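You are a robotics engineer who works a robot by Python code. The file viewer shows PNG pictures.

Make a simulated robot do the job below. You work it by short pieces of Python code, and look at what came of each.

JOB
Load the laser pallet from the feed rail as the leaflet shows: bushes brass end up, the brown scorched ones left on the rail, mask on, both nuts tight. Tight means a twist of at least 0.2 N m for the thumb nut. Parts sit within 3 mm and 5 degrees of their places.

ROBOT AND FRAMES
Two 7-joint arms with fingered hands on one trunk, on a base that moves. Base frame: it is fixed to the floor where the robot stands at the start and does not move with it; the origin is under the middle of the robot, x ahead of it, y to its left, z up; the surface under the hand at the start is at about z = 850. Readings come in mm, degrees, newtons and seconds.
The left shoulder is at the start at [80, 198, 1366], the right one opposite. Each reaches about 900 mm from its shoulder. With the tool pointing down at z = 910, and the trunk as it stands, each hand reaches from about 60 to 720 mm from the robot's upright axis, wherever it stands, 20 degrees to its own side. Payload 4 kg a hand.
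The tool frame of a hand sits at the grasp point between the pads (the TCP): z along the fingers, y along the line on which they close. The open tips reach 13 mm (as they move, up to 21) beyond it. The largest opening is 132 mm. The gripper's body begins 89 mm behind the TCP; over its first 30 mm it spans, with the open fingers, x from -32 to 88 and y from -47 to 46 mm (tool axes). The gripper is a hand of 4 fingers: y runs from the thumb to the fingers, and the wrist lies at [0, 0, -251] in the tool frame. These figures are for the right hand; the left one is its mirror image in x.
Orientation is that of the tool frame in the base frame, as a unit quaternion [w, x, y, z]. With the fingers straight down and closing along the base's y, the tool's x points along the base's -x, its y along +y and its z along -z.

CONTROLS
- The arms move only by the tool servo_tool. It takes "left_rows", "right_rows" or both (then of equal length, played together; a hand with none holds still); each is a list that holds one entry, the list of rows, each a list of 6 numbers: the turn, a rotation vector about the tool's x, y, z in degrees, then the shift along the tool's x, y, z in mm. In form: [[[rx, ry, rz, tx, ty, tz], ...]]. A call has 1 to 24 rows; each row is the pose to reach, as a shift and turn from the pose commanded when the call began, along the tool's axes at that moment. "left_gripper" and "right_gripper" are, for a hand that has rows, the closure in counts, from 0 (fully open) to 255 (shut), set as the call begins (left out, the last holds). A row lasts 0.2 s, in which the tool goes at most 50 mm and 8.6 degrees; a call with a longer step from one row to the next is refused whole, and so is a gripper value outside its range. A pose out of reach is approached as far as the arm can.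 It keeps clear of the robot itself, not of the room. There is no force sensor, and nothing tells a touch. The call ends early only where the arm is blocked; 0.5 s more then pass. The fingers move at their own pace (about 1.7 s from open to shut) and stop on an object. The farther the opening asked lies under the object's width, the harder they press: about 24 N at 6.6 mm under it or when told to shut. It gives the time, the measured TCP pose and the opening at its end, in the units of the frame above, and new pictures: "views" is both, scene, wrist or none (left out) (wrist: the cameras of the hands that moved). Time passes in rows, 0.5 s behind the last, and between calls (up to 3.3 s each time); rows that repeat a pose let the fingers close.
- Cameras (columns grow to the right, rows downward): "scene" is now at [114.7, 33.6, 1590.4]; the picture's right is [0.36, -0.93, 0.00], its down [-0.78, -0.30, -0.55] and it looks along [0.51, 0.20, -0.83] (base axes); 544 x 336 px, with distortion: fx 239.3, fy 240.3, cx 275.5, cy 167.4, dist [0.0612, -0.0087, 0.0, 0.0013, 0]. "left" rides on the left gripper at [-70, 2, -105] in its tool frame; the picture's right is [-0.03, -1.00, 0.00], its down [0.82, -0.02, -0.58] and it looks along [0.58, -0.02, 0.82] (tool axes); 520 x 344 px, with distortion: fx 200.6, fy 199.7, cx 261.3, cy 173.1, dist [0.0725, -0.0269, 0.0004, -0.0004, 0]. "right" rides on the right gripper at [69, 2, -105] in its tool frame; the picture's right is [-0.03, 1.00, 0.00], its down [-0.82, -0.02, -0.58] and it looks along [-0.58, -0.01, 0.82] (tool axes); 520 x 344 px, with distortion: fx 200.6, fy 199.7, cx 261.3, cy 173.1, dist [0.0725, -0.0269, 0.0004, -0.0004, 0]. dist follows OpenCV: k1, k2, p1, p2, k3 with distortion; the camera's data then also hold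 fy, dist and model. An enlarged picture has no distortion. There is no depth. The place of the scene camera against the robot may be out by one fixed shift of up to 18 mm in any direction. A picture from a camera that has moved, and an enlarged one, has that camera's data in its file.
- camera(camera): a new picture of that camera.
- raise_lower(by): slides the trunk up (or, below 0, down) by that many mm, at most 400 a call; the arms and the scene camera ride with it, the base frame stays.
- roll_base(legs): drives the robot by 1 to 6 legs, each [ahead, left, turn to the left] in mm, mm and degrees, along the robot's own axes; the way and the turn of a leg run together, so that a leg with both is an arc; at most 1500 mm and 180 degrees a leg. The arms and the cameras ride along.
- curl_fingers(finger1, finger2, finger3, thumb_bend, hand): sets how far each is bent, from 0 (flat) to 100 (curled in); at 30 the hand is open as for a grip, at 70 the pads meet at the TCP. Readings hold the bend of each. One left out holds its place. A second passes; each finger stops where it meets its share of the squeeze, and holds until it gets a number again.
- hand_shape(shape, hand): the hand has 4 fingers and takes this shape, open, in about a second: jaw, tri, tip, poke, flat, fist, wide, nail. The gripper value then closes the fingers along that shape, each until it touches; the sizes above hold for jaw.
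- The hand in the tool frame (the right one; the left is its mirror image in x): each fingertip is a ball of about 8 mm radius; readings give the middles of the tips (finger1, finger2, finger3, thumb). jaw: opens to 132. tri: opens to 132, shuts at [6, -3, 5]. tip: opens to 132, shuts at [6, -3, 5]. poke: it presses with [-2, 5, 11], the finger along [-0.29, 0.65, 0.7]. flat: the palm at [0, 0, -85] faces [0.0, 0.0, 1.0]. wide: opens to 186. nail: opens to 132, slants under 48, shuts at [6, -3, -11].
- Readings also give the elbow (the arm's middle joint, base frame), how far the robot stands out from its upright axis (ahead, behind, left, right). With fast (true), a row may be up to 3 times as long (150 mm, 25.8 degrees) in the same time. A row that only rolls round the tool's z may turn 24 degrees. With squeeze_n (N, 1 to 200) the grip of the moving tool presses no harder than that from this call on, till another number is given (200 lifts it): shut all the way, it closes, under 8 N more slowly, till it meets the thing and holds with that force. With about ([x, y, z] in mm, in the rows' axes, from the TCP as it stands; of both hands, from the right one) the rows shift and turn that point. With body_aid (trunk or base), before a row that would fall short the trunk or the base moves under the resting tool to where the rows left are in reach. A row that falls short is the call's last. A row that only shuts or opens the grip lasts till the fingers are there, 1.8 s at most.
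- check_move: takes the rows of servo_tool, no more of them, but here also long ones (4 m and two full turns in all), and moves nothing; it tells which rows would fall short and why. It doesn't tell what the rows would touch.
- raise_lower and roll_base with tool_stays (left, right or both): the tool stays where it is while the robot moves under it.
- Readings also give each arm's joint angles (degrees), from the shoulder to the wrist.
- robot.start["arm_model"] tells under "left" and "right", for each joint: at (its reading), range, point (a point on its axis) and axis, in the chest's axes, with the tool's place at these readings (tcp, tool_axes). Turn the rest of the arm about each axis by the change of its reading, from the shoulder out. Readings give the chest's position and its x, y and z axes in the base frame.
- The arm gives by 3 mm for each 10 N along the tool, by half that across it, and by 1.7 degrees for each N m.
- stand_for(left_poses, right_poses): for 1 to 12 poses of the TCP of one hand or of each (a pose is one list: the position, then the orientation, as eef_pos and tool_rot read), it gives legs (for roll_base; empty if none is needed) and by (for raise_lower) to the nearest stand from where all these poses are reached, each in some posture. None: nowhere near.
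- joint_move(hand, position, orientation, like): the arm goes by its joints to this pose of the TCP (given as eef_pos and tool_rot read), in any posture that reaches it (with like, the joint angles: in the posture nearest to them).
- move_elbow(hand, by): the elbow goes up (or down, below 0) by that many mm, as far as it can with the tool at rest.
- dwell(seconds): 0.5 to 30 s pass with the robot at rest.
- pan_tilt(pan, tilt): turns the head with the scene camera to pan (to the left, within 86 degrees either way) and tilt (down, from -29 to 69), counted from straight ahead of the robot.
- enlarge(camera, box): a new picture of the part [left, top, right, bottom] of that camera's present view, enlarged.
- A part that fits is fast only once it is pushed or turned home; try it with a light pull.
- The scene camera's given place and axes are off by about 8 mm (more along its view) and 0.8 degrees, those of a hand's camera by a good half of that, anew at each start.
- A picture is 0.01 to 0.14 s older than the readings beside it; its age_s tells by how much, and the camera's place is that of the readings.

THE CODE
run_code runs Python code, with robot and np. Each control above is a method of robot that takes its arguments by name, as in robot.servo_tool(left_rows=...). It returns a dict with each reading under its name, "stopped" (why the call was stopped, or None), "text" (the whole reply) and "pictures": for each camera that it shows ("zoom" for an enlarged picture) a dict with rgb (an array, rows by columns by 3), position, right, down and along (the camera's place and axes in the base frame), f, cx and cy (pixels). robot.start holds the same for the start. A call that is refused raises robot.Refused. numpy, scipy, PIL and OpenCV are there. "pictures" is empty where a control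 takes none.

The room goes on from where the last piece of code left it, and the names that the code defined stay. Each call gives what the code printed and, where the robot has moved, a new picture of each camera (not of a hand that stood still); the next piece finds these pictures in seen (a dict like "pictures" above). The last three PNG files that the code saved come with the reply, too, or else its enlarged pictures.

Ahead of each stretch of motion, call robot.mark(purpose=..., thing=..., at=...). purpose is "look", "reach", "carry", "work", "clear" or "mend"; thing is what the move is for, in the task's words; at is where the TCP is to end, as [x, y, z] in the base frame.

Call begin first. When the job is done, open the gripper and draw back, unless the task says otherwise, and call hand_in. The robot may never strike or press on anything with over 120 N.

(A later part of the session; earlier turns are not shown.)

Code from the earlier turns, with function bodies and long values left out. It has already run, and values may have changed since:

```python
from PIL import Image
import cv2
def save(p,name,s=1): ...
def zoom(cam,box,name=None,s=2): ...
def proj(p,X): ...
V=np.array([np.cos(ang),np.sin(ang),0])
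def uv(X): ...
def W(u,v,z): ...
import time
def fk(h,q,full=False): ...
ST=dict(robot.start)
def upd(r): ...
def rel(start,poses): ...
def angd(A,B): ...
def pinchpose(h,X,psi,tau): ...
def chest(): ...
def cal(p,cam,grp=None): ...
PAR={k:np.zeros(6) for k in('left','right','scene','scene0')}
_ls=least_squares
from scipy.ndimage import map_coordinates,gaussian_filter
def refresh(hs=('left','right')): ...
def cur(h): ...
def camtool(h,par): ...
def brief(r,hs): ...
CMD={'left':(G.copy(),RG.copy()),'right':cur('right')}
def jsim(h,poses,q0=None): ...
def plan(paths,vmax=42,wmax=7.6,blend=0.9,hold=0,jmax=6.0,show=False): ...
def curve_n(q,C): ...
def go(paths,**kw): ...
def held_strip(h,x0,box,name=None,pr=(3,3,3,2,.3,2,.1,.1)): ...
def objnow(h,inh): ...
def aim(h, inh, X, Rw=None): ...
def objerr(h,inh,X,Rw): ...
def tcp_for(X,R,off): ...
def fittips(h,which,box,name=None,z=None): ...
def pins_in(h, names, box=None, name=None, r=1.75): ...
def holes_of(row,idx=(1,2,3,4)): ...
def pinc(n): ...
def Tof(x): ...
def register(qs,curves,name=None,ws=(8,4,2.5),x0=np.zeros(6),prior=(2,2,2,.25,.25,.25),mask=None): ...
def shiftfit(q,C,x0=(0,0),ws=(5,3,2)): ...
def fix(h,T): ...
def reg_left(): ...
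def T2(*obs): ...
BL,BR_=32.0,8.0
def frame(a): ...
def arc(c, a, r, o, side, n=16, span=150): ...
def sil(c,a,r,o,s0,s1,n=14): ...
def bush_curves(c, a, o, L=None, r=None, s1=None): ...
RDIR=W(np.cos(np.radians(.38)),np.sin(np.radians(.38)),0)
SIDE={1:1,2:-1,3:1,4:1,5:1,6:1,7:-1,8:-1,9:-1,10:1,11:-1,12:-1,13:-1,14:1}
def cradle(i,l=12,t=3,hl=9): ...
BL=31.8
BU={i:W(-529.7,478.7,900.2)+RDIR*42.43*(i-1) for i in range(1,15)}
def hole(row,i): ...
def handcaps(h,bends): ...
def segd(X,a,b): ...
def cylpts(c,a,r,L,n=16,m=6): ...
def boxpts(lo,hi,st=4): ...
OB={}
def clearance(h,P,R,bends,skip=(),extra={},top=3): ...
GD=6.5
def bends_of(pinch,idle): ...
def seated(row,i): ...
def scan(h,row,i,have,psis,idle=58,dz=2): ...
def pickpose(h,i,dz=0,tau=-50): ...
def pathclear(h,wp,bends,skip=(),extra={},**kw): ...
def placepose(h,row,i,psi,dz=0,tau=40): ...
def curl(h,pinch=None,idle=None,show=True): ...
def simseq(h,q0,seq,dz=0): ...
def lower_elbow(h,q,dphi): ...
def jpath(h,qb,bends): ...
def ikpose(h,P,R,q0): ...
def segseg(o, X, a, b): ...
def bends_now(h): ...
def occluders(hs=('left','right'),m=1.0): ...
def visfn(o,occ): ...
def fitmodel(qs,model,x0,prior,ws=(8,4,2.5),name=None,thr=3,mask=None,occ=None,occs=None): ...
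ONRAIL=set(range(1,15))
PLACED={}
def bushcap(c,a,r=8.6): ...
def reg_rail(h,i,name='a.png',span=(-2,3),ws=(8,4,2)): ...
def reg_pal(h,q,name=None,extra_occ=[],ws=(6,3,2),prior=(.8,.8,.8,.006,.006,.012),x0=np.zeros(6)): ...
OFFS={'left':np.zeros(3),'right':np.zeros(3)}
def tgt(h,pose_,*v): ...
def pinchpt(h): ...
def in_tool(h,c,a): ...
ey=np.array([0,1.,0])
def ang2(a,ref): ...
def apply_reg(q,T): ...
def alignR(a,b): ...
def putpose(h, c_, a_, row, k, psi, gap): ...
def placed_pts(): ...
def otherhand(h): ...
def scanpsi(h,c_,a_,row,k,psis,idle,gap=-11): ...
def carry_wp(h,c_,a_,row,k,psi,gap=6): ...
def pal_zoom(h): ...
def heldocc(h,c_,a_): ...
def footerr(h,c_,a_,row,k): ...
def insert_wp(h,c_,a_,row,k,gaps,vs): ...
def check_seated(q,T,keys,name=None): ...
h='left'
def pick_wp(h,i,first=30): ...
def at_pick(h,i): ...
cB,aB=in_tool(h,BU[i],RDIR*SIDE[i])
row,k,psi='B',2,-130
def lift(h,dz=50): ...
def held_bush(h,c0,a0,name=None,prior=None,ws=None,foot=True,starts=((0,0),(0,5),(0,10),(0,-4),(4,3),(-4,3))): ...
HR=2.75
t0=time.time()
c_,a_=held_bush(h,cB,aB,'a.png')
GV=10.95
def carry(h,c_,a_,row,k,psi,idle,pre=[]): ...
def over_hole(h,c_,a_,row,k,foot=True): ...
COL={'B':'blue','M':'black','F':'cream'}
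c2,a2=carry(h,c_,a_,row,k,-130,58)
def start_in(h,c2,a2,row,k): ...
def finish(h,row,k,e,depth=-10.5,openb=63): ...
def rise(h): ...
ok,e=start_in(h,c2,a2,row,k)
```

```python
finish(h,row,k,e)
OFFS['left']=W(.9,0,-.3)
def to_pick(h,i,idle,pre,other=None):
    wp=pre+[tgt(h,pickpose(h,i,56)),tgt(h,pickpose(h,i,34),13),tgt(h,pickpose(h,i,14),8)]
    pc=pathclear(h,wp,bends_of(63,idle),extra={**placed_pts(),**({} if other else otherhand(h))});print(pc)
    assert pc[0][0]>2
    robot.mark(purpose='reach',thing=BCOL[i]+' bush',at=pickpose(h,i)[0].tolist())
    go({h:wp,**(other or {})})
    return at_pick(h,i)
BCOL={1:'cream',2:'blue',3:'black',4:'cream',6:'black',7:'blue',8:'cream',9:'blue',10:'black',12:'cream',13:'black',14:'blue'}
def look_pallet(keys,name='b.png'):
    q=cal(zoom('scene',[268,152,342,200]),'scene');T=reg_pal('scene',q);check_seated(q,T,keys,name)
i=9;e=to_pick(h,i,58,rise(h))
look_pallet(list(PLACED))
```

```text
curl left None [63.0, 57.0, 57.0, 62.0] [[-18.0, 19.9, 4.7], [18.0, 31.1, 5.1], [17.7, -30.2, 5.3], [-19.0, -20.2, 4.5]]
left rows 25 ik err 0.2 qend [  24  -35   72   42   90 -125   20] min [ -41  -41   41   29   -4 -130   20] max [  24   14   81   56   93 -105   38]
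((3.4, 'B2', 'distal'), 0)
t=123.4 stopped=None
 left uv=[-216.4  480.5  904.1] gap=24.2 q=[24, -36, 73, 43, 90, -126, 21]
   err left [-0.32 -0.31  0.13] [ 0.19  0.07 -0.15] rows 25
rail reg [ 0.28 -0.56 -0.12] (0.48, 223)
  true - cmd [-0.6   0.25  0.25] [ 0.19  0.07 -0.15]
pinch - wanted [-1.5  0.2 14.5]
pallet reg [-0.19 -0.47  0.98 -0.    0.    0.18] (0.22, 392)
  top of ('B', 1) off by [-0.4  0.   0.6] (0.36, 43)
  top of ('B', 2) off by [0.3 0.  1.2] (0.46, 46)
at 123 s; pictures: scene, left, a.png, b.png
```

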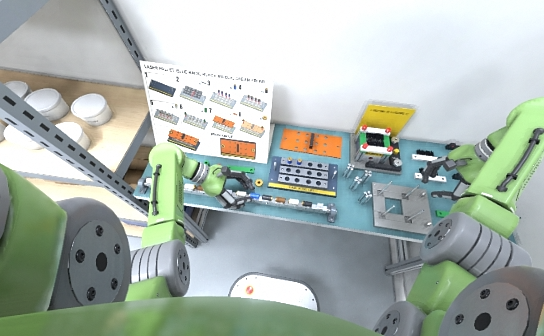

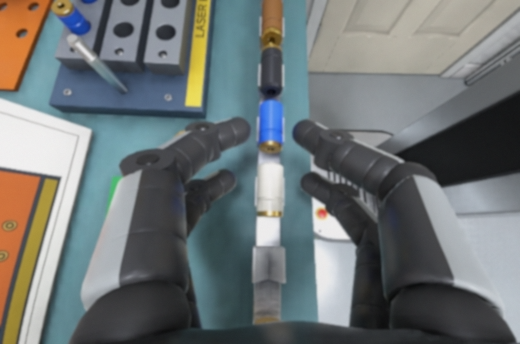

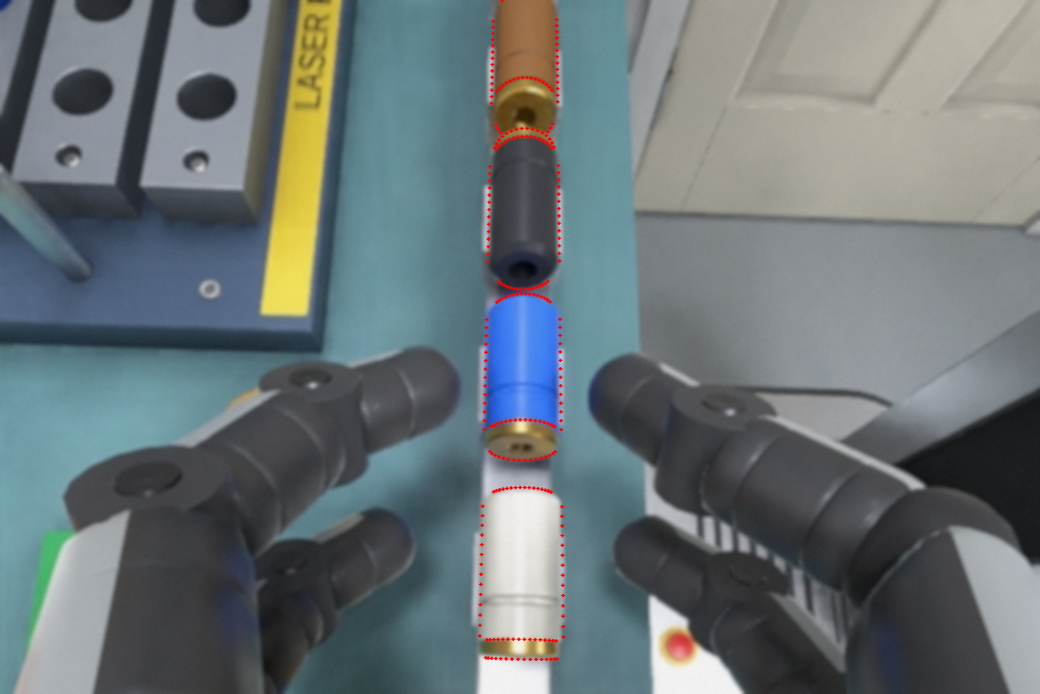

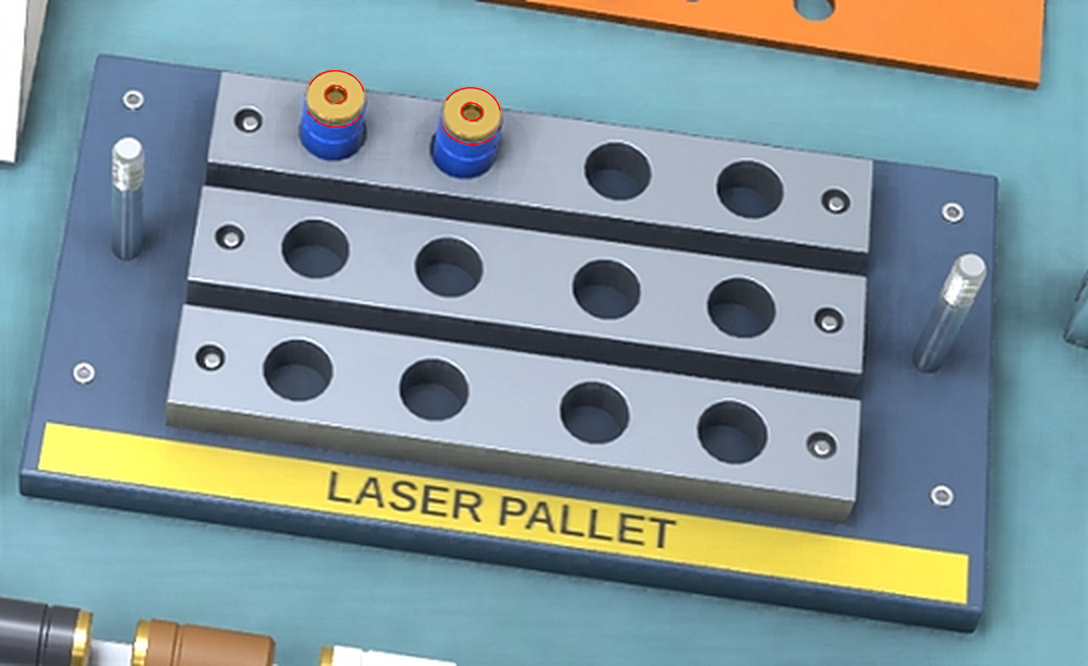

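```python
def take(h,i,e,b=66.5):
    d=W(*(np.array([0,0,0.2])-e));c0,R0=CMD[h]
    go({h:[(c0+d+[0,0,7],R0,5),(c0+d,R0,4)]},blend=0.4,quiet=True)
    e=at_pick(h,i)
    assert abs(e[1])<2 and abs(e[2])<2 and abs(e[0])<2.5
    cB,aB=in_tool(h,BU[i],RDIR*SIDE[i]);curl(h,b)
    c_,a_=held_bush(h,cB,aB,'c.png',starts=((0,0),));assert held_bush.score>30
    ONRAIL.discard(i);OB.pop('b%d'%i,None)
    # expected droop of about 3 degrees about the pinch
    p=c_+a_*(BL/2-GD);e2=np.cross(a_,ey);s=-1 if h=='left' else 1;a=a_+s*np.radians(3)*e2/np.linalg.norm(e2);a/=np.linalg.norm(a)
    return p-a*(BL/2-GD),a
c_,a_=take(h,i,e)
row,k='B',3;OFFS['left']=W(1.1,-.7,-1.2)
scanpsi(h,c_,a_,row,k,[-120,-135,-150],58,gap=-10)
c2,a2=carry(h,c_,a_,row,k,-135,58,pre=lift(h,52))
```

```text
rail reg [1.62 0.41 0.02] (0.53, 204)
  true - cmd [ 0.32  0.24 -0.2 ] [ 0.25  0.13 -0.16]
pinch - wanted [ 0.9 -0.  -0.3]
curl left None [66.0, 57.0, 57.0, 66.0] [[-17.6, 15.3, 6.3], [18.0, 31.1, 5.1], [17.7, -30.2, 5.3], [-19.9, -14.1, 5.7]]
held bush d(axial,y,normal,tilt y,tilt n) [ 0.02 -0.2   0.54  0.16  0.12] score 86 of 110 [-0.5, 0.6, -0.2, -0.4, 0.7, 0.3, -0.0]
-120 [(6.2, 'strips', 'distal'), (10.0, 'B2', 'distal'), (18.2, 'sample', 'palm')]
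-135 [(6.3, 'strips', 'distal'), (10.3, 'B2', 'distal'), (20.0, 'pallet', 'distal')]
-150 [(6.2, 'strips', 'distal'), (9.6, 'B2', 'distal'), (20.1, 'pallet', 'distal')]
left rows 26 ik err 0.2 qend [ -44   15   42   29   -4 -104   35] min [ -44  -41   42   29   -4 -130   19] max [  24   15   80   57   93 -104   36]
((-0.6, 'rail', 'distal'), 0)
Traceback (most recent call last):
  File "code99", line 16, in <module>
    c2,a2=carry(h,c_,a_,row,k,-135,58,pre=lift(h,52))
          ~~~~~^^^^^^^^^^^^^^^^^^^^^^^^^^^^^^^^^^^^^^
  File "code96", line 6, in carry
    assert pc[0][0]>2
           ^^^^^^^^^^
AssertionError
at 126 s; pictures: scene, left, a.png, c.png
```

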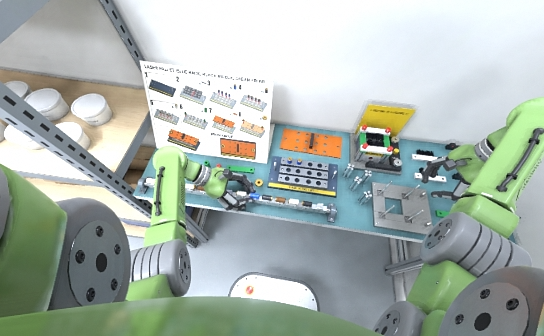

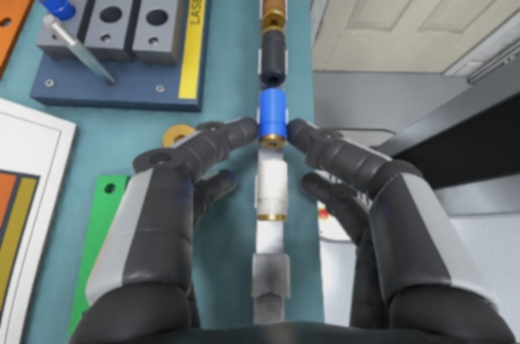

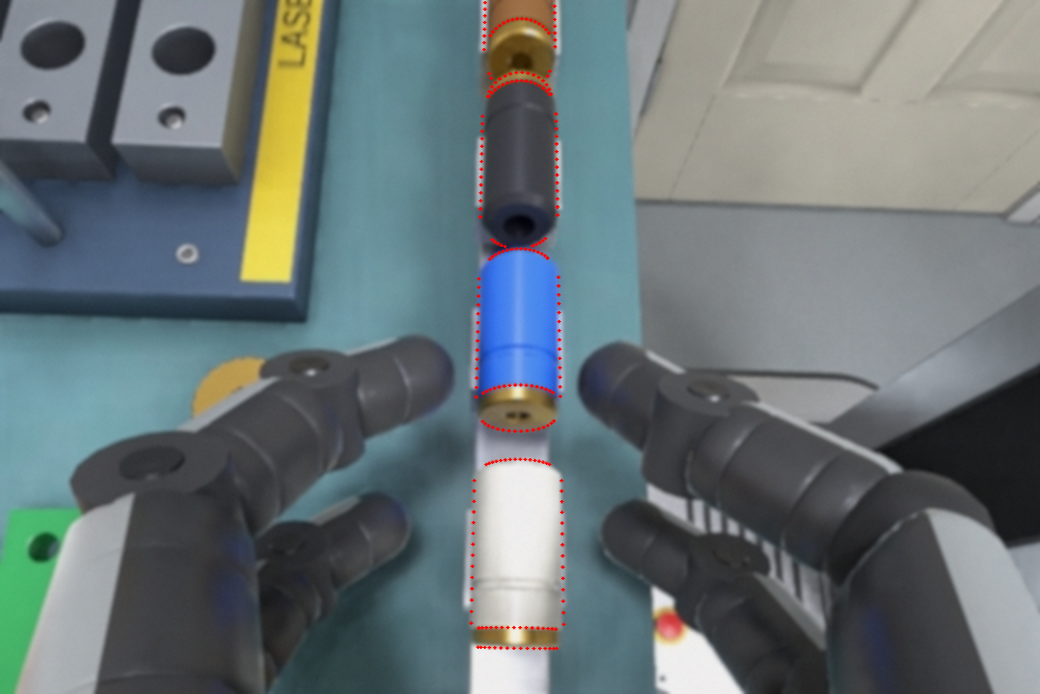

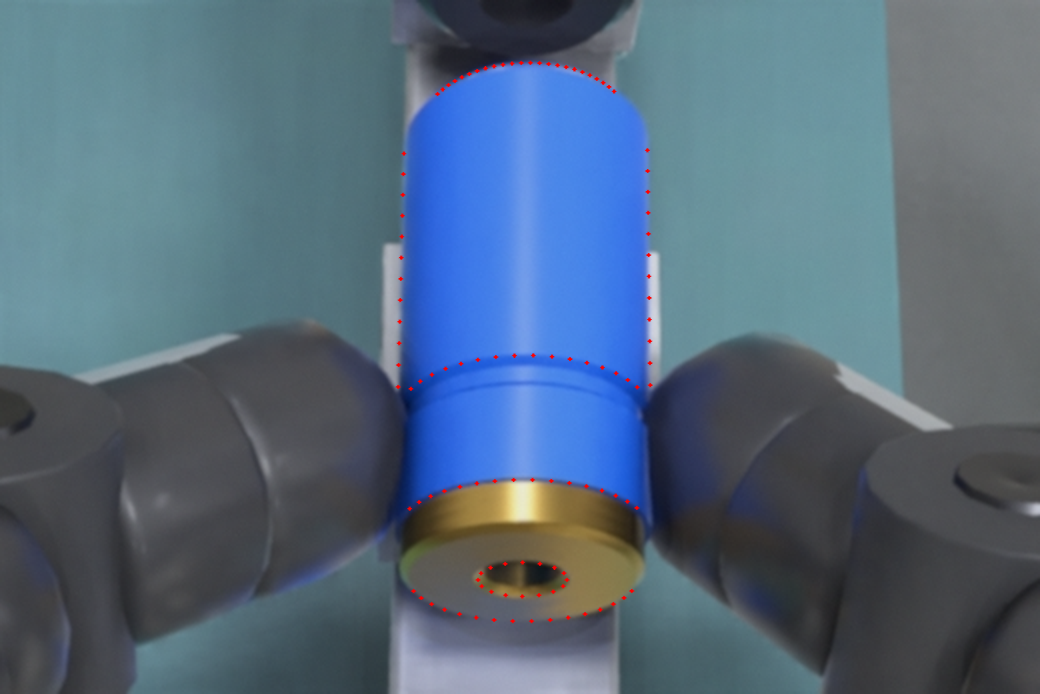

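```python
def pathclear(h,wp,bends,skip=(),extra={},**kw):
    pl=plan({h:wp},show=True,**kw)[h]
    return min((clearance(h,P,R,bends,tuple(skip)+(('rail',) if k<2 else ()),extra,1)[0],k) for k,(P,R) in enumerate(pl))
c2,a2=carry(h,c_,a_,row,k,-135,58,pre=lift(h,52))
```

```text
left rows 26 ik err 0.2 qend [ -44   15   42   29   -4 -104   35] min [ -44  -41   42   29   -4 -130   19] max [  24   15   80   57   93 -104   36]
((10.1, 'b8', 'distal'), 0)
t=133.0 stopped=None
 left uv=[-28.2 648.5 922.7] gap=11.9 q=[-44, 15, 43, 27, -5, -104, 35]
   err left [ 1.36 -0.94 -0.45] [-0.12 -0.26 -0.05] rows 26
held bush d(axial,y,normal,tilt y,tilt n) [ 0.03  0.29  0.06  0.39 -1.75] score 71 of 110 [-1.2, 0.8, -0.0, -0.4, 0.6, 0.3, -0.1]
pallet reg [ 0.59 -0.85  1.74 -0.   -0.   -0.09] (0.24, 274)
  true - cmd [ 0.71 -0.08 -2.19] [-0.12 -0.26  0.04]
  foot - hole [-0.72  1.21  5.1 ] tilt [ 1.26 -0.84]
at 133 s; pictures: scene, left, a.png, b.png
```

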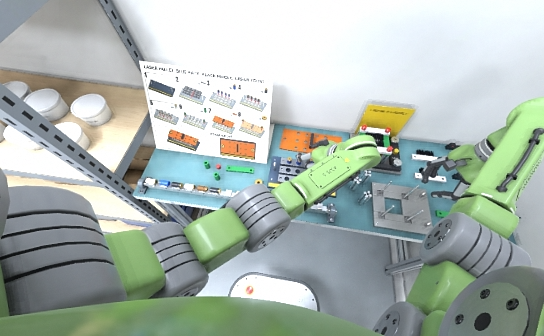

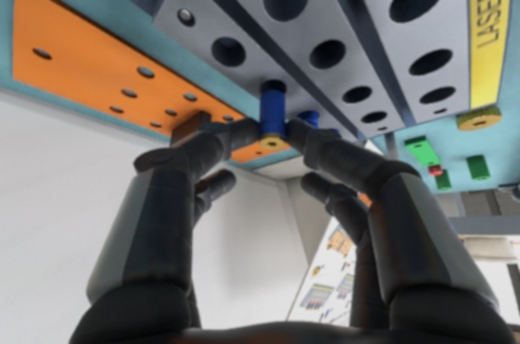

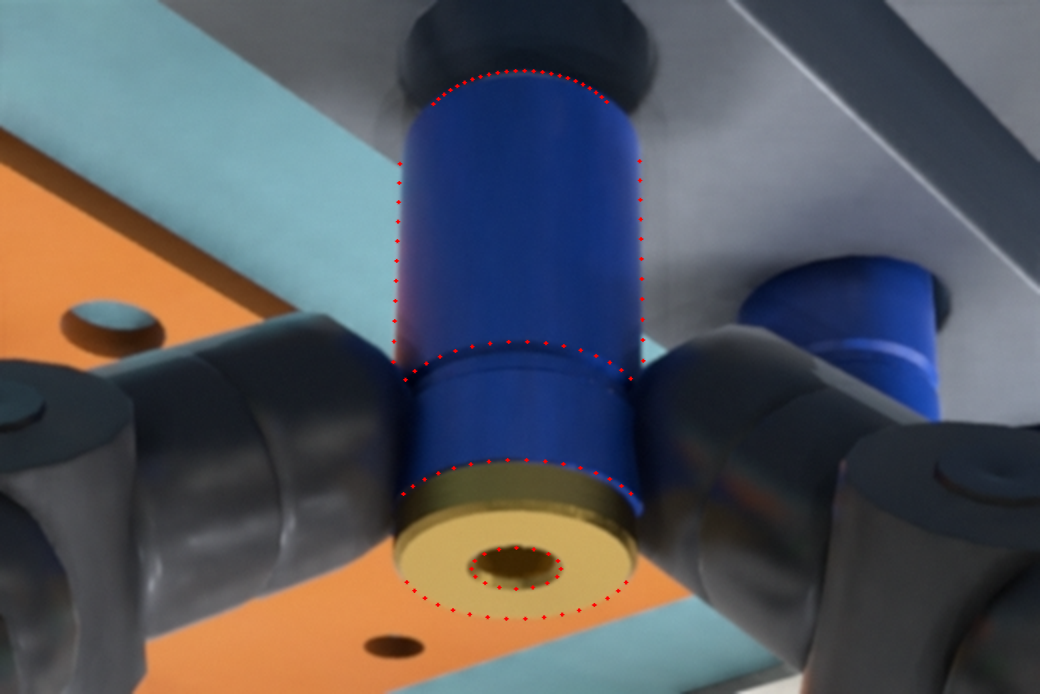

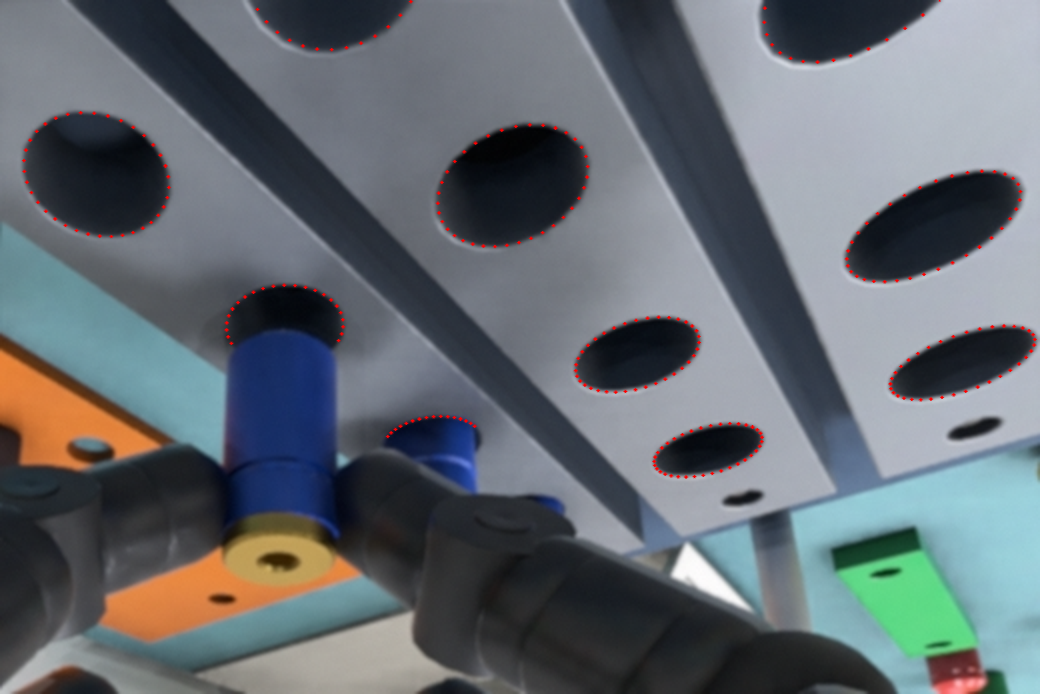

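```python
ok,e=start_in(h,c2,a2,row,k);assert ok
finish(h,row,k,e)
OFFS['left']=W(.3,.2,0)
i=2;TA=8
wp=rise(h)+[tgt(h,pickpose(h,i,60,TA)),tgt(h,pickpose(h,i,34,TA),13),tgt(h,pickpose(h,i,14,TA),8)]
pc=pathclear(h,wp,bends_of(63,58),extra=placed_pts());print(pc,clearance(h,*pickpose(h,i,0,TA),bends_of(63,58),skip=('b2',),top=6))
qs_,_=jsim(h,plan({h:wp})[h]);c,A=chest();print('wrist points',uv(fk(h,qs_[-1],True)[2][3:]@A.T+c))
assert pc[0][0]>2
robot.mark(purpose='reach',thing='blue bush',at=pickpose(h,i,0,TA)[0].tolist())
go({h:wp})
reg_rail(h,i,span=(-2,1));e=uv(pinchpt(h)-(BU[i]+RDIR*SIDE[i]*(16-GD)));print(e)
look_pallet(list(PLACED))
```

```text
held bush d(axial,y,normal,tilt y,tilt n) [-0.01  0.01  0.01 -0.38 -1.15] score 51 of 83 [-1.6, 0.4, -0.0, -0.5, 0.6, 0.3]
pallet reg [ 0.36  0.27  1.2  -0.   -0.    0.  ] (0.29, 262)
  true - cmd [ 0.57 -0.98 -1.81] [-0.02  0.2   0.03]
  foot - hole [-0.7  -0.34 -4.7 ] tilt [ 1.   -1.18]
in the hole
curl left None [63.0, 57.0, 57.0, 63.0] [[-18.6, 20.2, 5.9], [18.0, 31.1, 5.1], [17.7, -30.2, 5.3], [-18.4, -20.6, 5.8]]
left rows 26 ik err 0.2 qend [  34  -30   73   57   32 -116    4] min [ -44  -42   41   27   -5 -124    4] max [  34   16   80   67   36 -101   36]
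((3.0, 'B3', 'distal'), 0) [(2.9, 'rail', 'distal'), (12.4, 'b1', 'distal'), (29.7, 'b3', 'distal'), (36.2, 'pillowL', 'distal'), (np.float64(42.8), 'table', ''), (59.6, 'post', 'DIP')]
wrist points [[-304.8  222.4 1161.2]
 [-362.1  306.9 1140.8]
 [-477.   476.7 1173.1]
 [-486.9  476.6 1103.8]]
STOPPED stopped in row 6 (right hand): the arm was blocked; the commanded pose is now the measured one
t=141.4 stopped=stopped in row 6 (right hand): the arm was blocked; the commanded pose is now the measured one
 left uv=[-385.7  521.1  967.5] gap=24.1 q=[9, -42, 80, 67, 29, -121, 19]
   err left [128.45  42.53  45.87] [  2.9    6.12 -12.06] rows 26
Traceback (most recent call last):
  File "code101", line 11, in <module>
    go({h:wp})
    ~~^^^^^^^^
  File "code45", line 6, in go
    kw.setdefault('contact',True);return _go(paths,**kw)
                                         ~~~^^^^^^^^^^^^
  File "code41", line 51, in go
    if r.get('stopped'): raise RuntimeError('stopped')
                         ^^^^^^^^^^^^^^^^^^^^^^^^^^^^^
RuntimeError: stopped
at 141 s; pictures: scene, left, a.png
```

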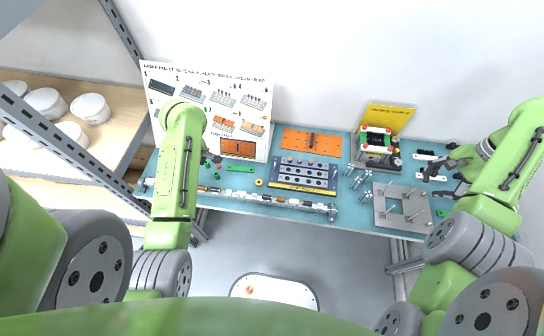

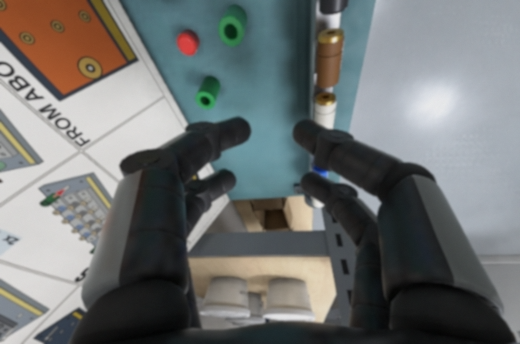

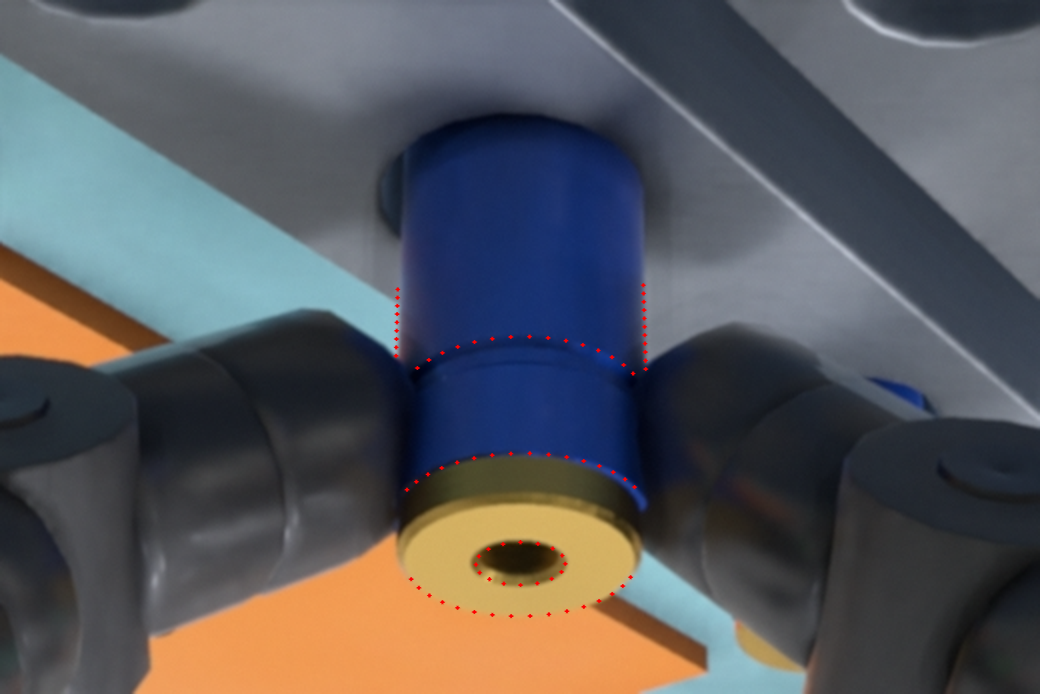

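```python
print(ST['text']);refresh();print(uv(cur('right')[0]),uv(CMD['right'][0]),angd(cur('right')[1],CMD['right'][1]))
save(robot.camera(camera='right')['pictures']['right'],'a.png',2)
zoom('scene',[400,80,544,260],'b.png');look_pallet(list(PLACED),'c.png')
```

```text
time_s: 141.4
left_eef_pos: [410.4, 503.6, 968.0]
left_tool_rot: [-0.077, 0.684, 0.719, 0.1]
left_finger_gap: 24.1
left_shape: fingers
left_bend: [63.0, 57.0, 57.0, 63.0]
left_fingertips: [[-18.6, 20.2, 5.9], [18.0, 31.1, 5.1], [17.7, -30.2, 5.3], [-18.4, -20.6, 5.8]]
left_joint angles: [8.7, -41.8, 79.9, 67.3, 28.8, -121.1, 18.6]
left_elbow: [121.1, 323.9, 1165.7]
right_eef_pos: [614.0, -172.1, 1006.4]
right_tool_rot: [-0.077, 0.425, 0.901, 0.039]
right_finger_gap: 27.1
right_shape: fingers
right_bend: [62.0, 55.0, 55.0, 62.0]
right_fingertips: [[18.6, 21.5, 4.7], [-17.5, 31.2, 4.6], [-18.4, -31.9, 5.1], [19.1, -21.2, 4.7]]
right_joint angles: [31.7, -6.9, 84.3, 23.6, 59.9, -140.1, -1.2]
right_elbow: [343.5, -116.5, 1232.2]
left joints allow a turn about the tool's z of: [200.0, -30.0]
trunk travel left (down, up): [-810.0, 30.0]
robot x, y, heading: [75.4, 102.2, 14.7]
stands out: [529.0, 275.0, 342.0, 499.0]
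chest position: [76.7, 102.1, 1401.0]
chest axes: [[0.9687, 0.2483, -0.0017], [-0.2482, 0.9687, 0.0004], [0.0018, 0.0, 1.0]]
head pan, tilt: [7.9, 60.1]
stopped in row 6 (right hand): the arm was blocked; the commanded pose is now the measured one
[ 315.4  554.  1006.2] [ 316.9  552.9 1006.8] 0.2659737876090526
pallet reg [-0.26 -0.42  0.76 -0.    0.    0.18] (0.23, 372)
  top of ('B', 1) off by [-0.4  0.   0.5] (0.35, 42)
  top of ('B', 2) off by [0.2 0.  1.1] (0.41, 44)
  top of ('B', 3) off by [ 0.2 -0.   1. ] (0.42, 42)
at 141 s; pictures: a.png, b.png, c.png
```

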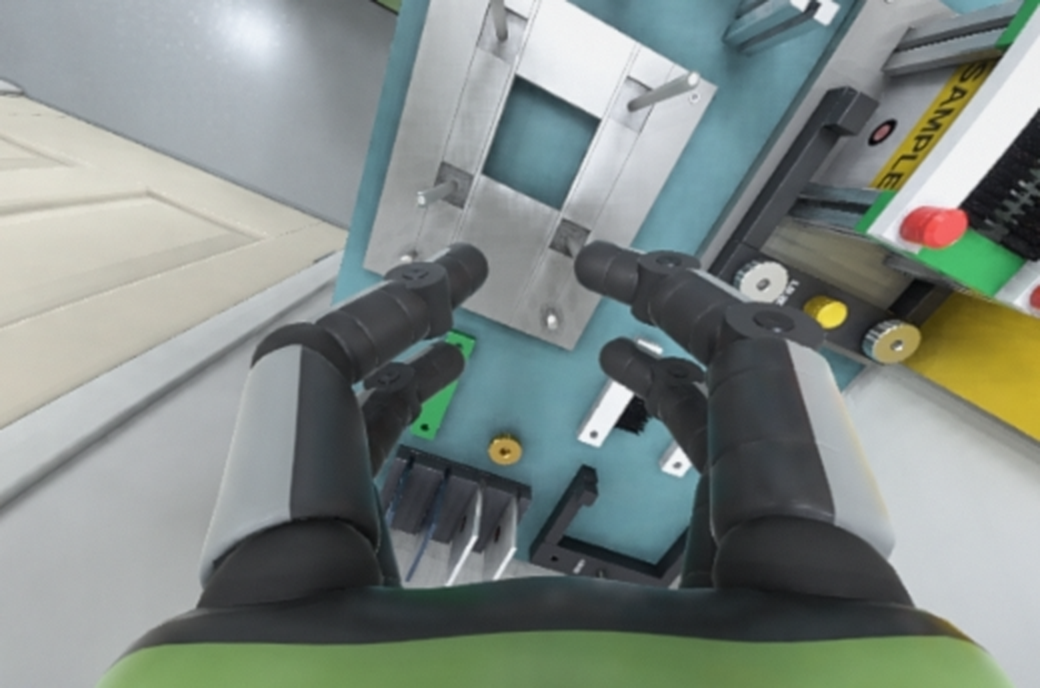

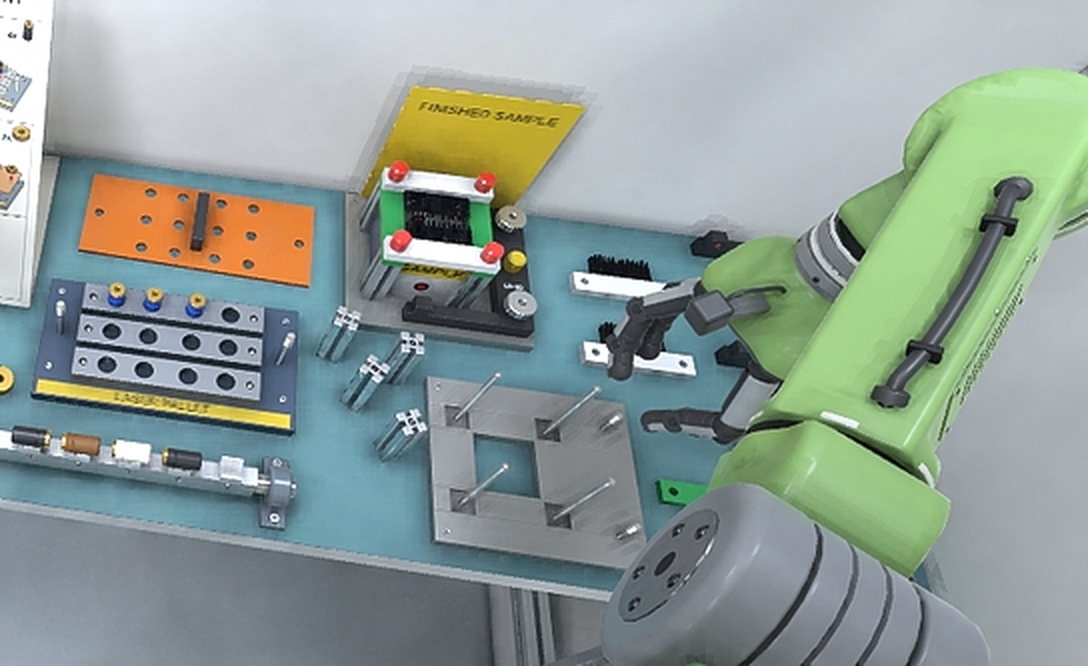

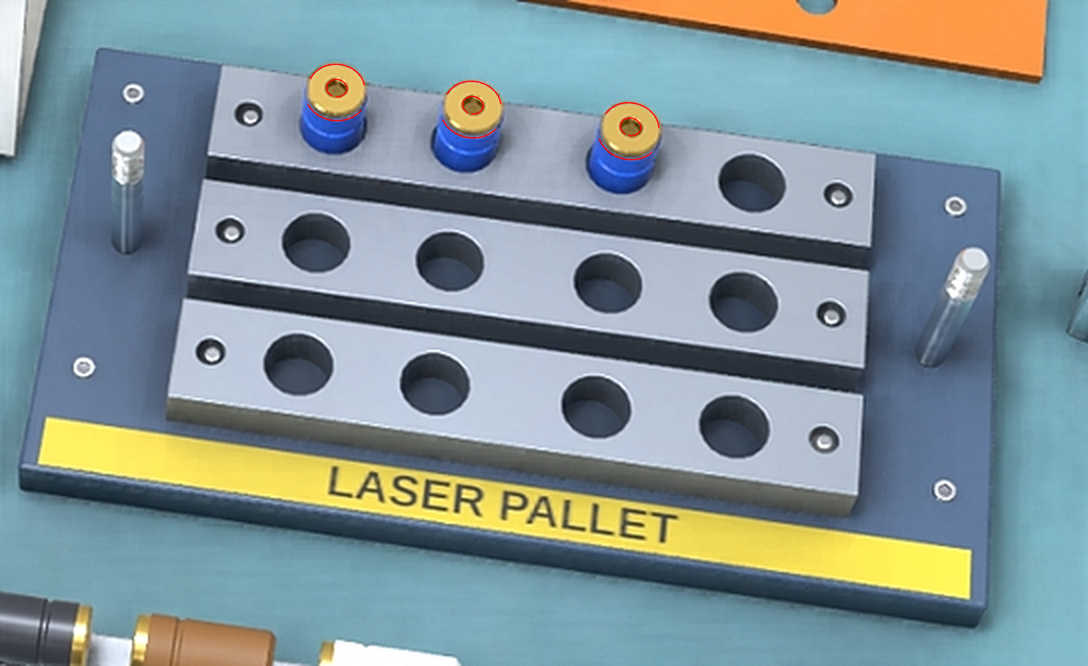

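```python
CMD['right']=(CMD['right'][0]+OFFS['right'],CMD['right'][1]);OFFS['right']=np.zeros(3);OFFS['left']=np.zeros(3)
wp=[tgt(h,pickpose(h,i,60,TA)),tgt(h,pickpose(h,i,34,TA),13),tgt(h,pickpose(h,i,16,TA),8)]
pc=pathclear(h,wp,bends_of(63,58),extra=placed_pts());print(pc);assert pc[0][0]>2
go({h:wp})
reg_rail(h,i,span=(-2,1));e=uv(pinchpt(h)-(BU[i]+RDIR*SIDE[i]*(16-GD)));print(e)
```

```text
left rows 10 ik err 0.2 qend [  34  -30   73   58   33 -118    5] min [   9  -42   73   58   29 -125    5] max [  34  -30   80   67   37 -118   19]
((9.2, 'b2', 'distal'), 9)
STOPPED stopped in row 1 (left hand): the arm was blocked; the commanded pose is now the measured one
t=141.9 stopped=stopped in row 1 (left hand): the arm was blocked; the commanded pose is now the measured one
 left uv=[-385.6  521.   967.4] gap=24.1 q=[9, -42, 80, 67, 29, -121, 19]
   err left [128.29  42.18  43.79] [  2.89   6.13 -12.07] rows 10
Traceback (most recent call last):
  File "code103", line 5, in <module>
    go({h:wp})
    ~~^^^^^^^^
  File "code45", line 6, in go
    kw.setdefault('contact',True);return _go(paths,**kw)
                                         ~~~^^^^^^^^^^^^
  File "code41", line 51, in go
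    if r.get('stopped'): raise RuntimeError('stopped')
                         ^^^^^^^^^^^^^^^^^^^^^^^^^^^^^
RuntimeError: stopped
at 142 s; pictures: scene
```

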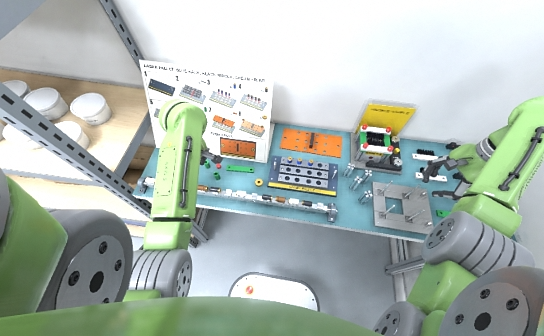

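```python
c0,R0=CMD[h]
for nm,w in [('plan',[w_[:2] for w_ in wp]),('first rows',plan({h:wp})[h][:4]),('forward',[(c0+W(0,30,0),R0)]),('down',[(c0+W(0,0,-20),R0)]),('left',[(c0+W(-30,0,0),R0)])]:
    r=robot.check_move(left_rows=[rel(CMD[h],w)]);print(nm,r['text'][:300])
print(ST['text'][-400:])
```

```text
plan every row is in reach
left fingertips at the last pose, as now bent (base frame): [[361.0, 606.0, 917.0], [362.0, 643.0, 922.0], [304.0, 628.0, 921.0], [323.0, 595.0, 916.0]]
first rows every row is in reach
left fingertips at the last pose, as now bent (base frame): [[377.0, 579.0, 960.0], [380.0, 616.0, 966.0], [321.0, 604.0, 965.0], [338.0, 570.0, 960.0]]
forward every row is in reach
left fingertips at the last pose, as now bent (base frame): [[460.0, 496.0, 959.0], [468.0, 531.0, 969.0], [408.0, 529.0, 966.0], [420.0, 493.0, 957.0]]
down every row is in reach
left fingertips at the last pose, as now bent (base frame): [[431.0, 488.0, 939.0], [439.0, 524.0, 949.0], [379.0, 521.0, 946.0], [391.0, 486.0, 937.0]]
left every row is in reach
left fingertips at the last pose, as now bent (base frame): [[424.0, 518.0, 959.0], [432.0, 553.0, 969.0], [372.0, 550.0, 966.0], [384.0, 515.0, 957.0]]
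s z of: [200.0, -20.0]
trunk travel left (down, up): [-810.0, 30.0]
robot x, y, heading: [75.4, 102.2, 14.7]
stands out: [529.0, 275.0, 342.0, 499.0]
chest position: [76.6, 102.0, 1400.9]
chest axes: [[0.9687, 0.2482, -0.0016], [-0.2482, 0.9687, 0.0005], [0.0017, -0.0001, 1.0]]
head pan, tilt: [7.9, 60.1]
stopped in row 1 (left hand): the arm was blocked; the commanded pose is now the measured one
at 142 s; pictures: scene
```

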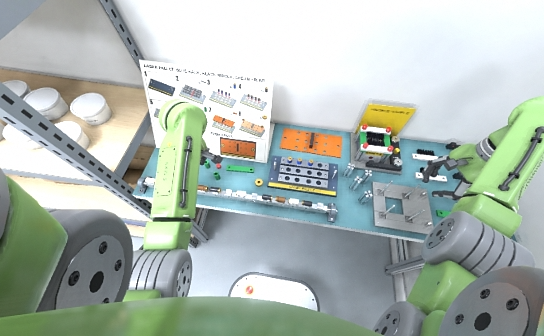

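```python
c0,R0=CMD[h]
wp=[(c0+W(-8,45,0),R0,15)]
plan({h:wp},show=True)
go({h:wp})
```

```text
left rows 5 ik err 0.0 qend [   9  -29   77   58   28 -121   18] min [   9  -42   77   58   28 -121   18] max [   9  -29   80   67   29 -121   19]
t=144.0 stopped=None
 left uv=[-393.8  566.7  968.5] gap=24.1 q=[9, -30, 77, 57, 28, -121, 18]
   err left [-0.17  0.72  1.02] [0.19 0.03 0.04] rows 5
at 144 s; pictures: scene, left
```

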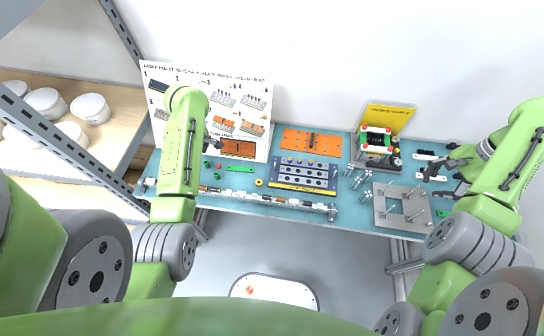

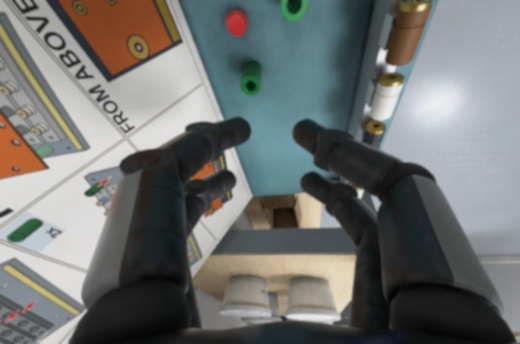

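```python
def minj2(h,wp): 
    qs_,_=jsim(h,plan({h:wp})[h]);return qs_[:,1].min()
P_,R_=pickpose(h,i,60,TA)
wp=[(P_+W(15,40,5),R_),tgt(h,(P_,R_),25),tgt(h,pickpose(h,i,34,TA),13),tgt(h,pickpose(h,i,16,TA),8)]
pc=pathclear(h,wp,bends_of(63,58),extra=placed_pts());print(pc);assert pc[0][0]>2 and minj2(h,wp)>-38
go({h:wp})
reg_rail(h,i,span=(-2,1));e=uv(pinchpt(h)-(BU[i]+RDIR*SIDE[i]*(16-GD)));print(e)
```

```text
left rows 11 ik err 0.2 qend [  34  -31   73   58   33 -118    5] min [   9  -32   73   53   29 -126    5] max [  34  -27   80   58   38 -118   18]
((9.2, 'b2', 'distal'), 10)
t=146.7 stopped=None
 left uv=[-514.2  478.6  922.7] gap=24.1 q=[34, -31, 74, 57, 32, -117, 5]
   err left [-0.28 -0.22 -0.99] [ 0.09 -0.02  0.08] rows 11
rail reg [-0.7  -0.2  -0.53] (0.38, 148)
  true - cmd [ 0.41 -0.02 -0.46] [ 0.09 -0.02  0.08]
[ 0.4  0.  15.5]
at 147 s; pictures: scene, left, a.png
```

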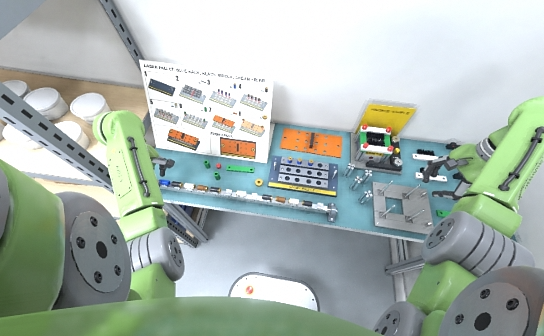

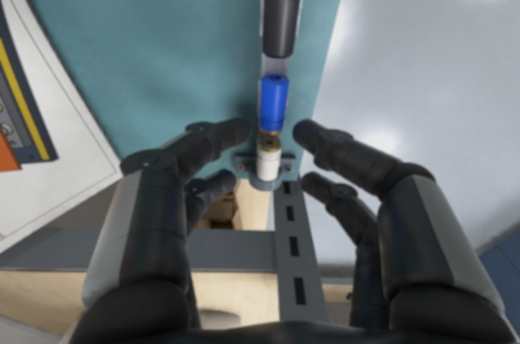

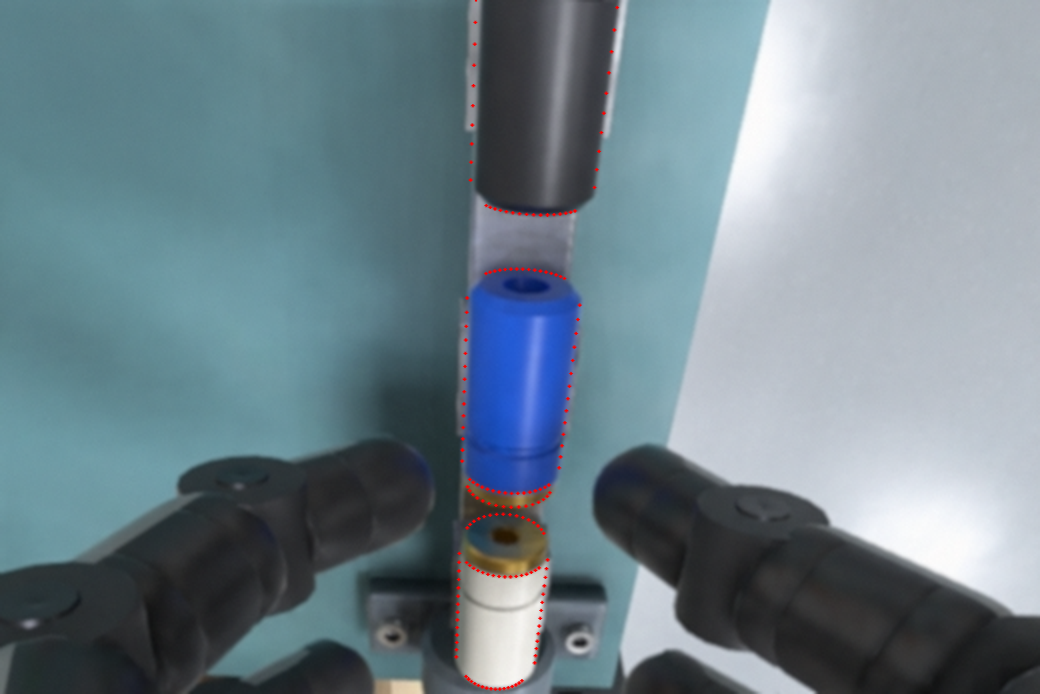

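```python
def cradlepose(i,dz,tau,side=-1): return pinchpose('left',BU[i]+RDIR*side*(16-GD)+[0,0,dz],-90+.38,tau)
def shifted(ps,dv): return [(P+V*dv,R) for P,R in ps]
via=lambda u_,tau:pinchpose('left',W(u_,570,945),-90,tau)
for dv in (0,40):
    print('base back by',dv)
    q0,_=ikpose('left',*shifted([cur('left')],dv)[0],ST['left_joint angles'])
    for c in (7,14):
        seq=[('lay',shifted([cradlepose(2,25,8)]+([via(-400,8),via(-100,8)] if c==14 else [])+[cradlepose(c,25,8),cradlepose(c,0,8)],dv)),('regrip',shifted([cradlepose(c,14,-50),cradlepose(c,0,-50)],dv)),
         ('B4',shifted([cradlepose(c,52,-50),placepose('left','B',4,-130,60),placepose('left','B',4,-130)],dv)),
         ('p13',shifted([placepose('left','B',4,-130,55),pickpose('left',13,55),pickpose('left',13)],dv)),('M1',shifted([pickpose('left',13,55),placepose('left','M',1,-165,60),placepose('left','M',1,-165)],dv)),
         ('p12',shifted([placepose('left','M',1,-165,55),pickpose('left',12,55),pickpose('left',12)],dv)),('F1',shifted([pickpose('left',12,55),placepose('left','F',1,-160,60),placepose('left','F',1,-160)],dv))]
        print(' cradle',c);simseq('left',q0,seq)
```

```text
base back by 0
 cradle 7
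   left lay [  -2  -48   81   62   31 -117   41] minj2 -49.0 maxj3 84.0 minj6 -121.0 err 0.2
   left regrip [  35  -22   71   27   90 -133   14] minj2 -48.0 maxj3 82.0 minj6 -134.0 err 0.2
   left B4 [ -48   36   24   14   -9 -100   47] minj2 -39.0 maxj3 85.0 minj6 -139.0 err 0.1
   left p13 [ -7 -39  71  47  79 -92  23] minj2 -44.0 maxj3 82.0 minj6 -112.0 err 0.2
   left M1 [-38 -24  58  57 -11 -80  -8] minj2 -44.0 maxj3 81.0 minj6 -105.0 err 0.1
   left p12 [  1 -40  72  45  81 -99  21] minj2 -46.0 maxj3 82.0 minj6 -106.0 err 0.2
   left F1 [-43 -29  61  58 -11 -87   4] minj2 -46.0 maxj3 83.0 minj6 -107.0 err 0.1
 cradle 14
   left lay [ -45  -13   75   28   34 -118   85] minj2 -30.0 maxj3 82.0 minj6 -125.0 err 0.2
   left regrip [-15 -35  65  50  76 -86  27] minj2 -37.0 maxj3 79.0 minj6 -118.0 err 0.2
   left B4 [ -48   36   23   15   -9 -100   47] minj2 -39.0 maxj3 76.0 minj6 -114.0 err 0.1
   left p13 [ -7 -38  69  48  79 -92  24] minj2 -43.0 maxj3 80.0 minj6 -113.0 err 0.2
   left M1 [-38 -23  56  59 -10 -81  -8] minj2 -44.0 maxj3 79.0 minj6 -106.0 err 0.1
   left p12 [   1  -39   70   47   81 -100   22] minj2 -45.0 maxj3 80.0 minj6 -107.0 err 0.2
   left F1 [-43 -28  59  60 -11 -87   4] minj2 -45.0 maxj3 81.0 minj6 -108.0 err 0.1
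base back by 40
 cradle 7
   left lay [  -2  -37   79   53   31 -117   40] minj2 -39.0 maxj3 82.0 minj6 -121.0 err 0.2
   left regrip [  32  -12   65   22   89 -129   14] minj2 -37.0 maxj3 80.0 minj6 -130.0 err 0.2
   left B4 [-45  60 -11  21 -13 -93  44] minj2 -27.0 maxj3 81.0 minj6 -135.0 err 4.0
   left p13 [  -6   -7   15   84   83 -105   39] minj2 -9.0 maxj3 25.0 minj6 -129.0 err 3.4
   left M1 [-34   6   6  89  -4 -88 -13] minj2 -9.0 maxj3 24.0 minj6 -127.0 err 0.1
   left p12 [   1   -8   16   84   87 -112   38] minj2 -10.0 maxj3 24.0 minj6 -128.0 err 0.1
   left F1 [-39   3   6  93  -5 -95  -3] minj2 -10.0 maxj3 25.0 minj6 -130.0 err 0.1
 cradle 14
   left lay [ -42   -3   69   24   33 -116   80] minj2 -21.0 maxj3 76.0 minj6 -123.0 err 0.1
   left regrip [-13 -25  62  43  77 -87  27] minj2 -28.0 maxj3 74.0 minj6 -116.0 err 0.2
   left B4 [-45  60 -11  21 -13 -93  44] minj2 -29.0 maxj3 72.0 minj6 -109.0 err 4.0
   left p13 [  -6   -7   15   84   83 -105   39] minj2 -9.0 maxj3 25.0 minj6 -129.0 err 3.4
   left M1 [-34   6   6  89  -4 -88 -13] minj2 -9.0 maxj3 24.0 minj6 -127.0 err 0.1
   left p12 [   1   -8   16   84   87 -112   38] minj2 -10.0 maxj3 24.0 minj6 -128.0 err 0.1
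   left F1 [-39   3   6  93  -5 -95  -3] minj2 -10.0 maxj3 25.0 minj6 -130.0 err 0.1
at 147 s; pictures: none, as the robot has not moved
```

```python
d=W(*(np.array([0,0,0.2])-e));c0,R0=CMD[h]
go({h:[(c0+d+[0,0,7],R0,5),(c0+d,R0,4)]},blend=0.4,quiet=True)
reg_rail(h,i,span=(-2,1));e=uv(pinchpt(h)-(BU[i]+RDIR*SIDE[i]*(16-GD)));print(e)
assert np.abs(e).max()<2
cB,aB=in_tool(h,BU[i],RDIR*SIDE[i]);curl(h,66.5);ONRAIL.discard(2);OB.pop('b2')
robot.mark(purpose='carry',thing='blue bush',at=cradlepose(14,0,TA)[0].tolist())
go({h:lift(h,36)},blend=0.6)
r=upd(robot.roll_base(legs=[[-40,0,0]],tool_stays='left'));refresh();brief(r,['left','right']);print(r['text'][-420:])
print(uv(cur(h)[0]-CMD[h][0]))
zoom('left',[225,60,320,170],'b.png')
```

```text
rail reg [-0.17 -0.81  0.5 ] (0.39, 145)
  true - cmd [ 0.47  0.93 -0.1 ] [ 0.01 -0.06  0.03]
[0.1 0.9 0.6]
curl left None [65.0, 57.0, 57.0, 66.0] [[-18.5, 14.9, 4.9], [18.0, 31.1, 5.1], [17.7, -30.2, 5.3], [-18.0, -14.0, 4.9]]
t=151.2 stopped=None
 left uv=[-514.8  480.8  945.2] gap=13.7 q=[34, -32, 78, 57, 35, -120, 7]
   err left [-0.52  1.99  0.9 ] [0.13 0.02 0.07] rows 5
t=152.8 stopped=None
 left uv=[-515.2  480.7  944.4] gap=14.4 q=[31, -23, 75, 49, 34, -120, 9]
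 right uv=[ 315.8  512.8 1006. ] gap=27.1 q=[32, -7, 84, 24, 60, -140, -1]
8.4, -31.9, 5.1], [19.1, -21.2, 4.7]]
right_joint angles: [31.7, -6.9, 84.3, 23.6, 59.9, -140.1, -1.2]
right_elbow: [307.6, -124.7, 1232.1]
trunk travel left (down, up): [-810.0, 30.0]
robot x, y, heading: [37.8, 94.2, 14.3]
stands out: [530.0, 275.0, 463.0, 499.0]
chest position: [39.2, 94.4, 1399.4]
chest axes: [[0.9687, 0.2482, -0.0028], [-0.2482, 0.9687, 0.0002], [0.0028, 0.0006, 1.0]]
head pan, tilt: [7.9, 60.1]
[-0.8  1.9  0.1]
at 153 s; pictures: scene, right, left, a.png, b.png
```

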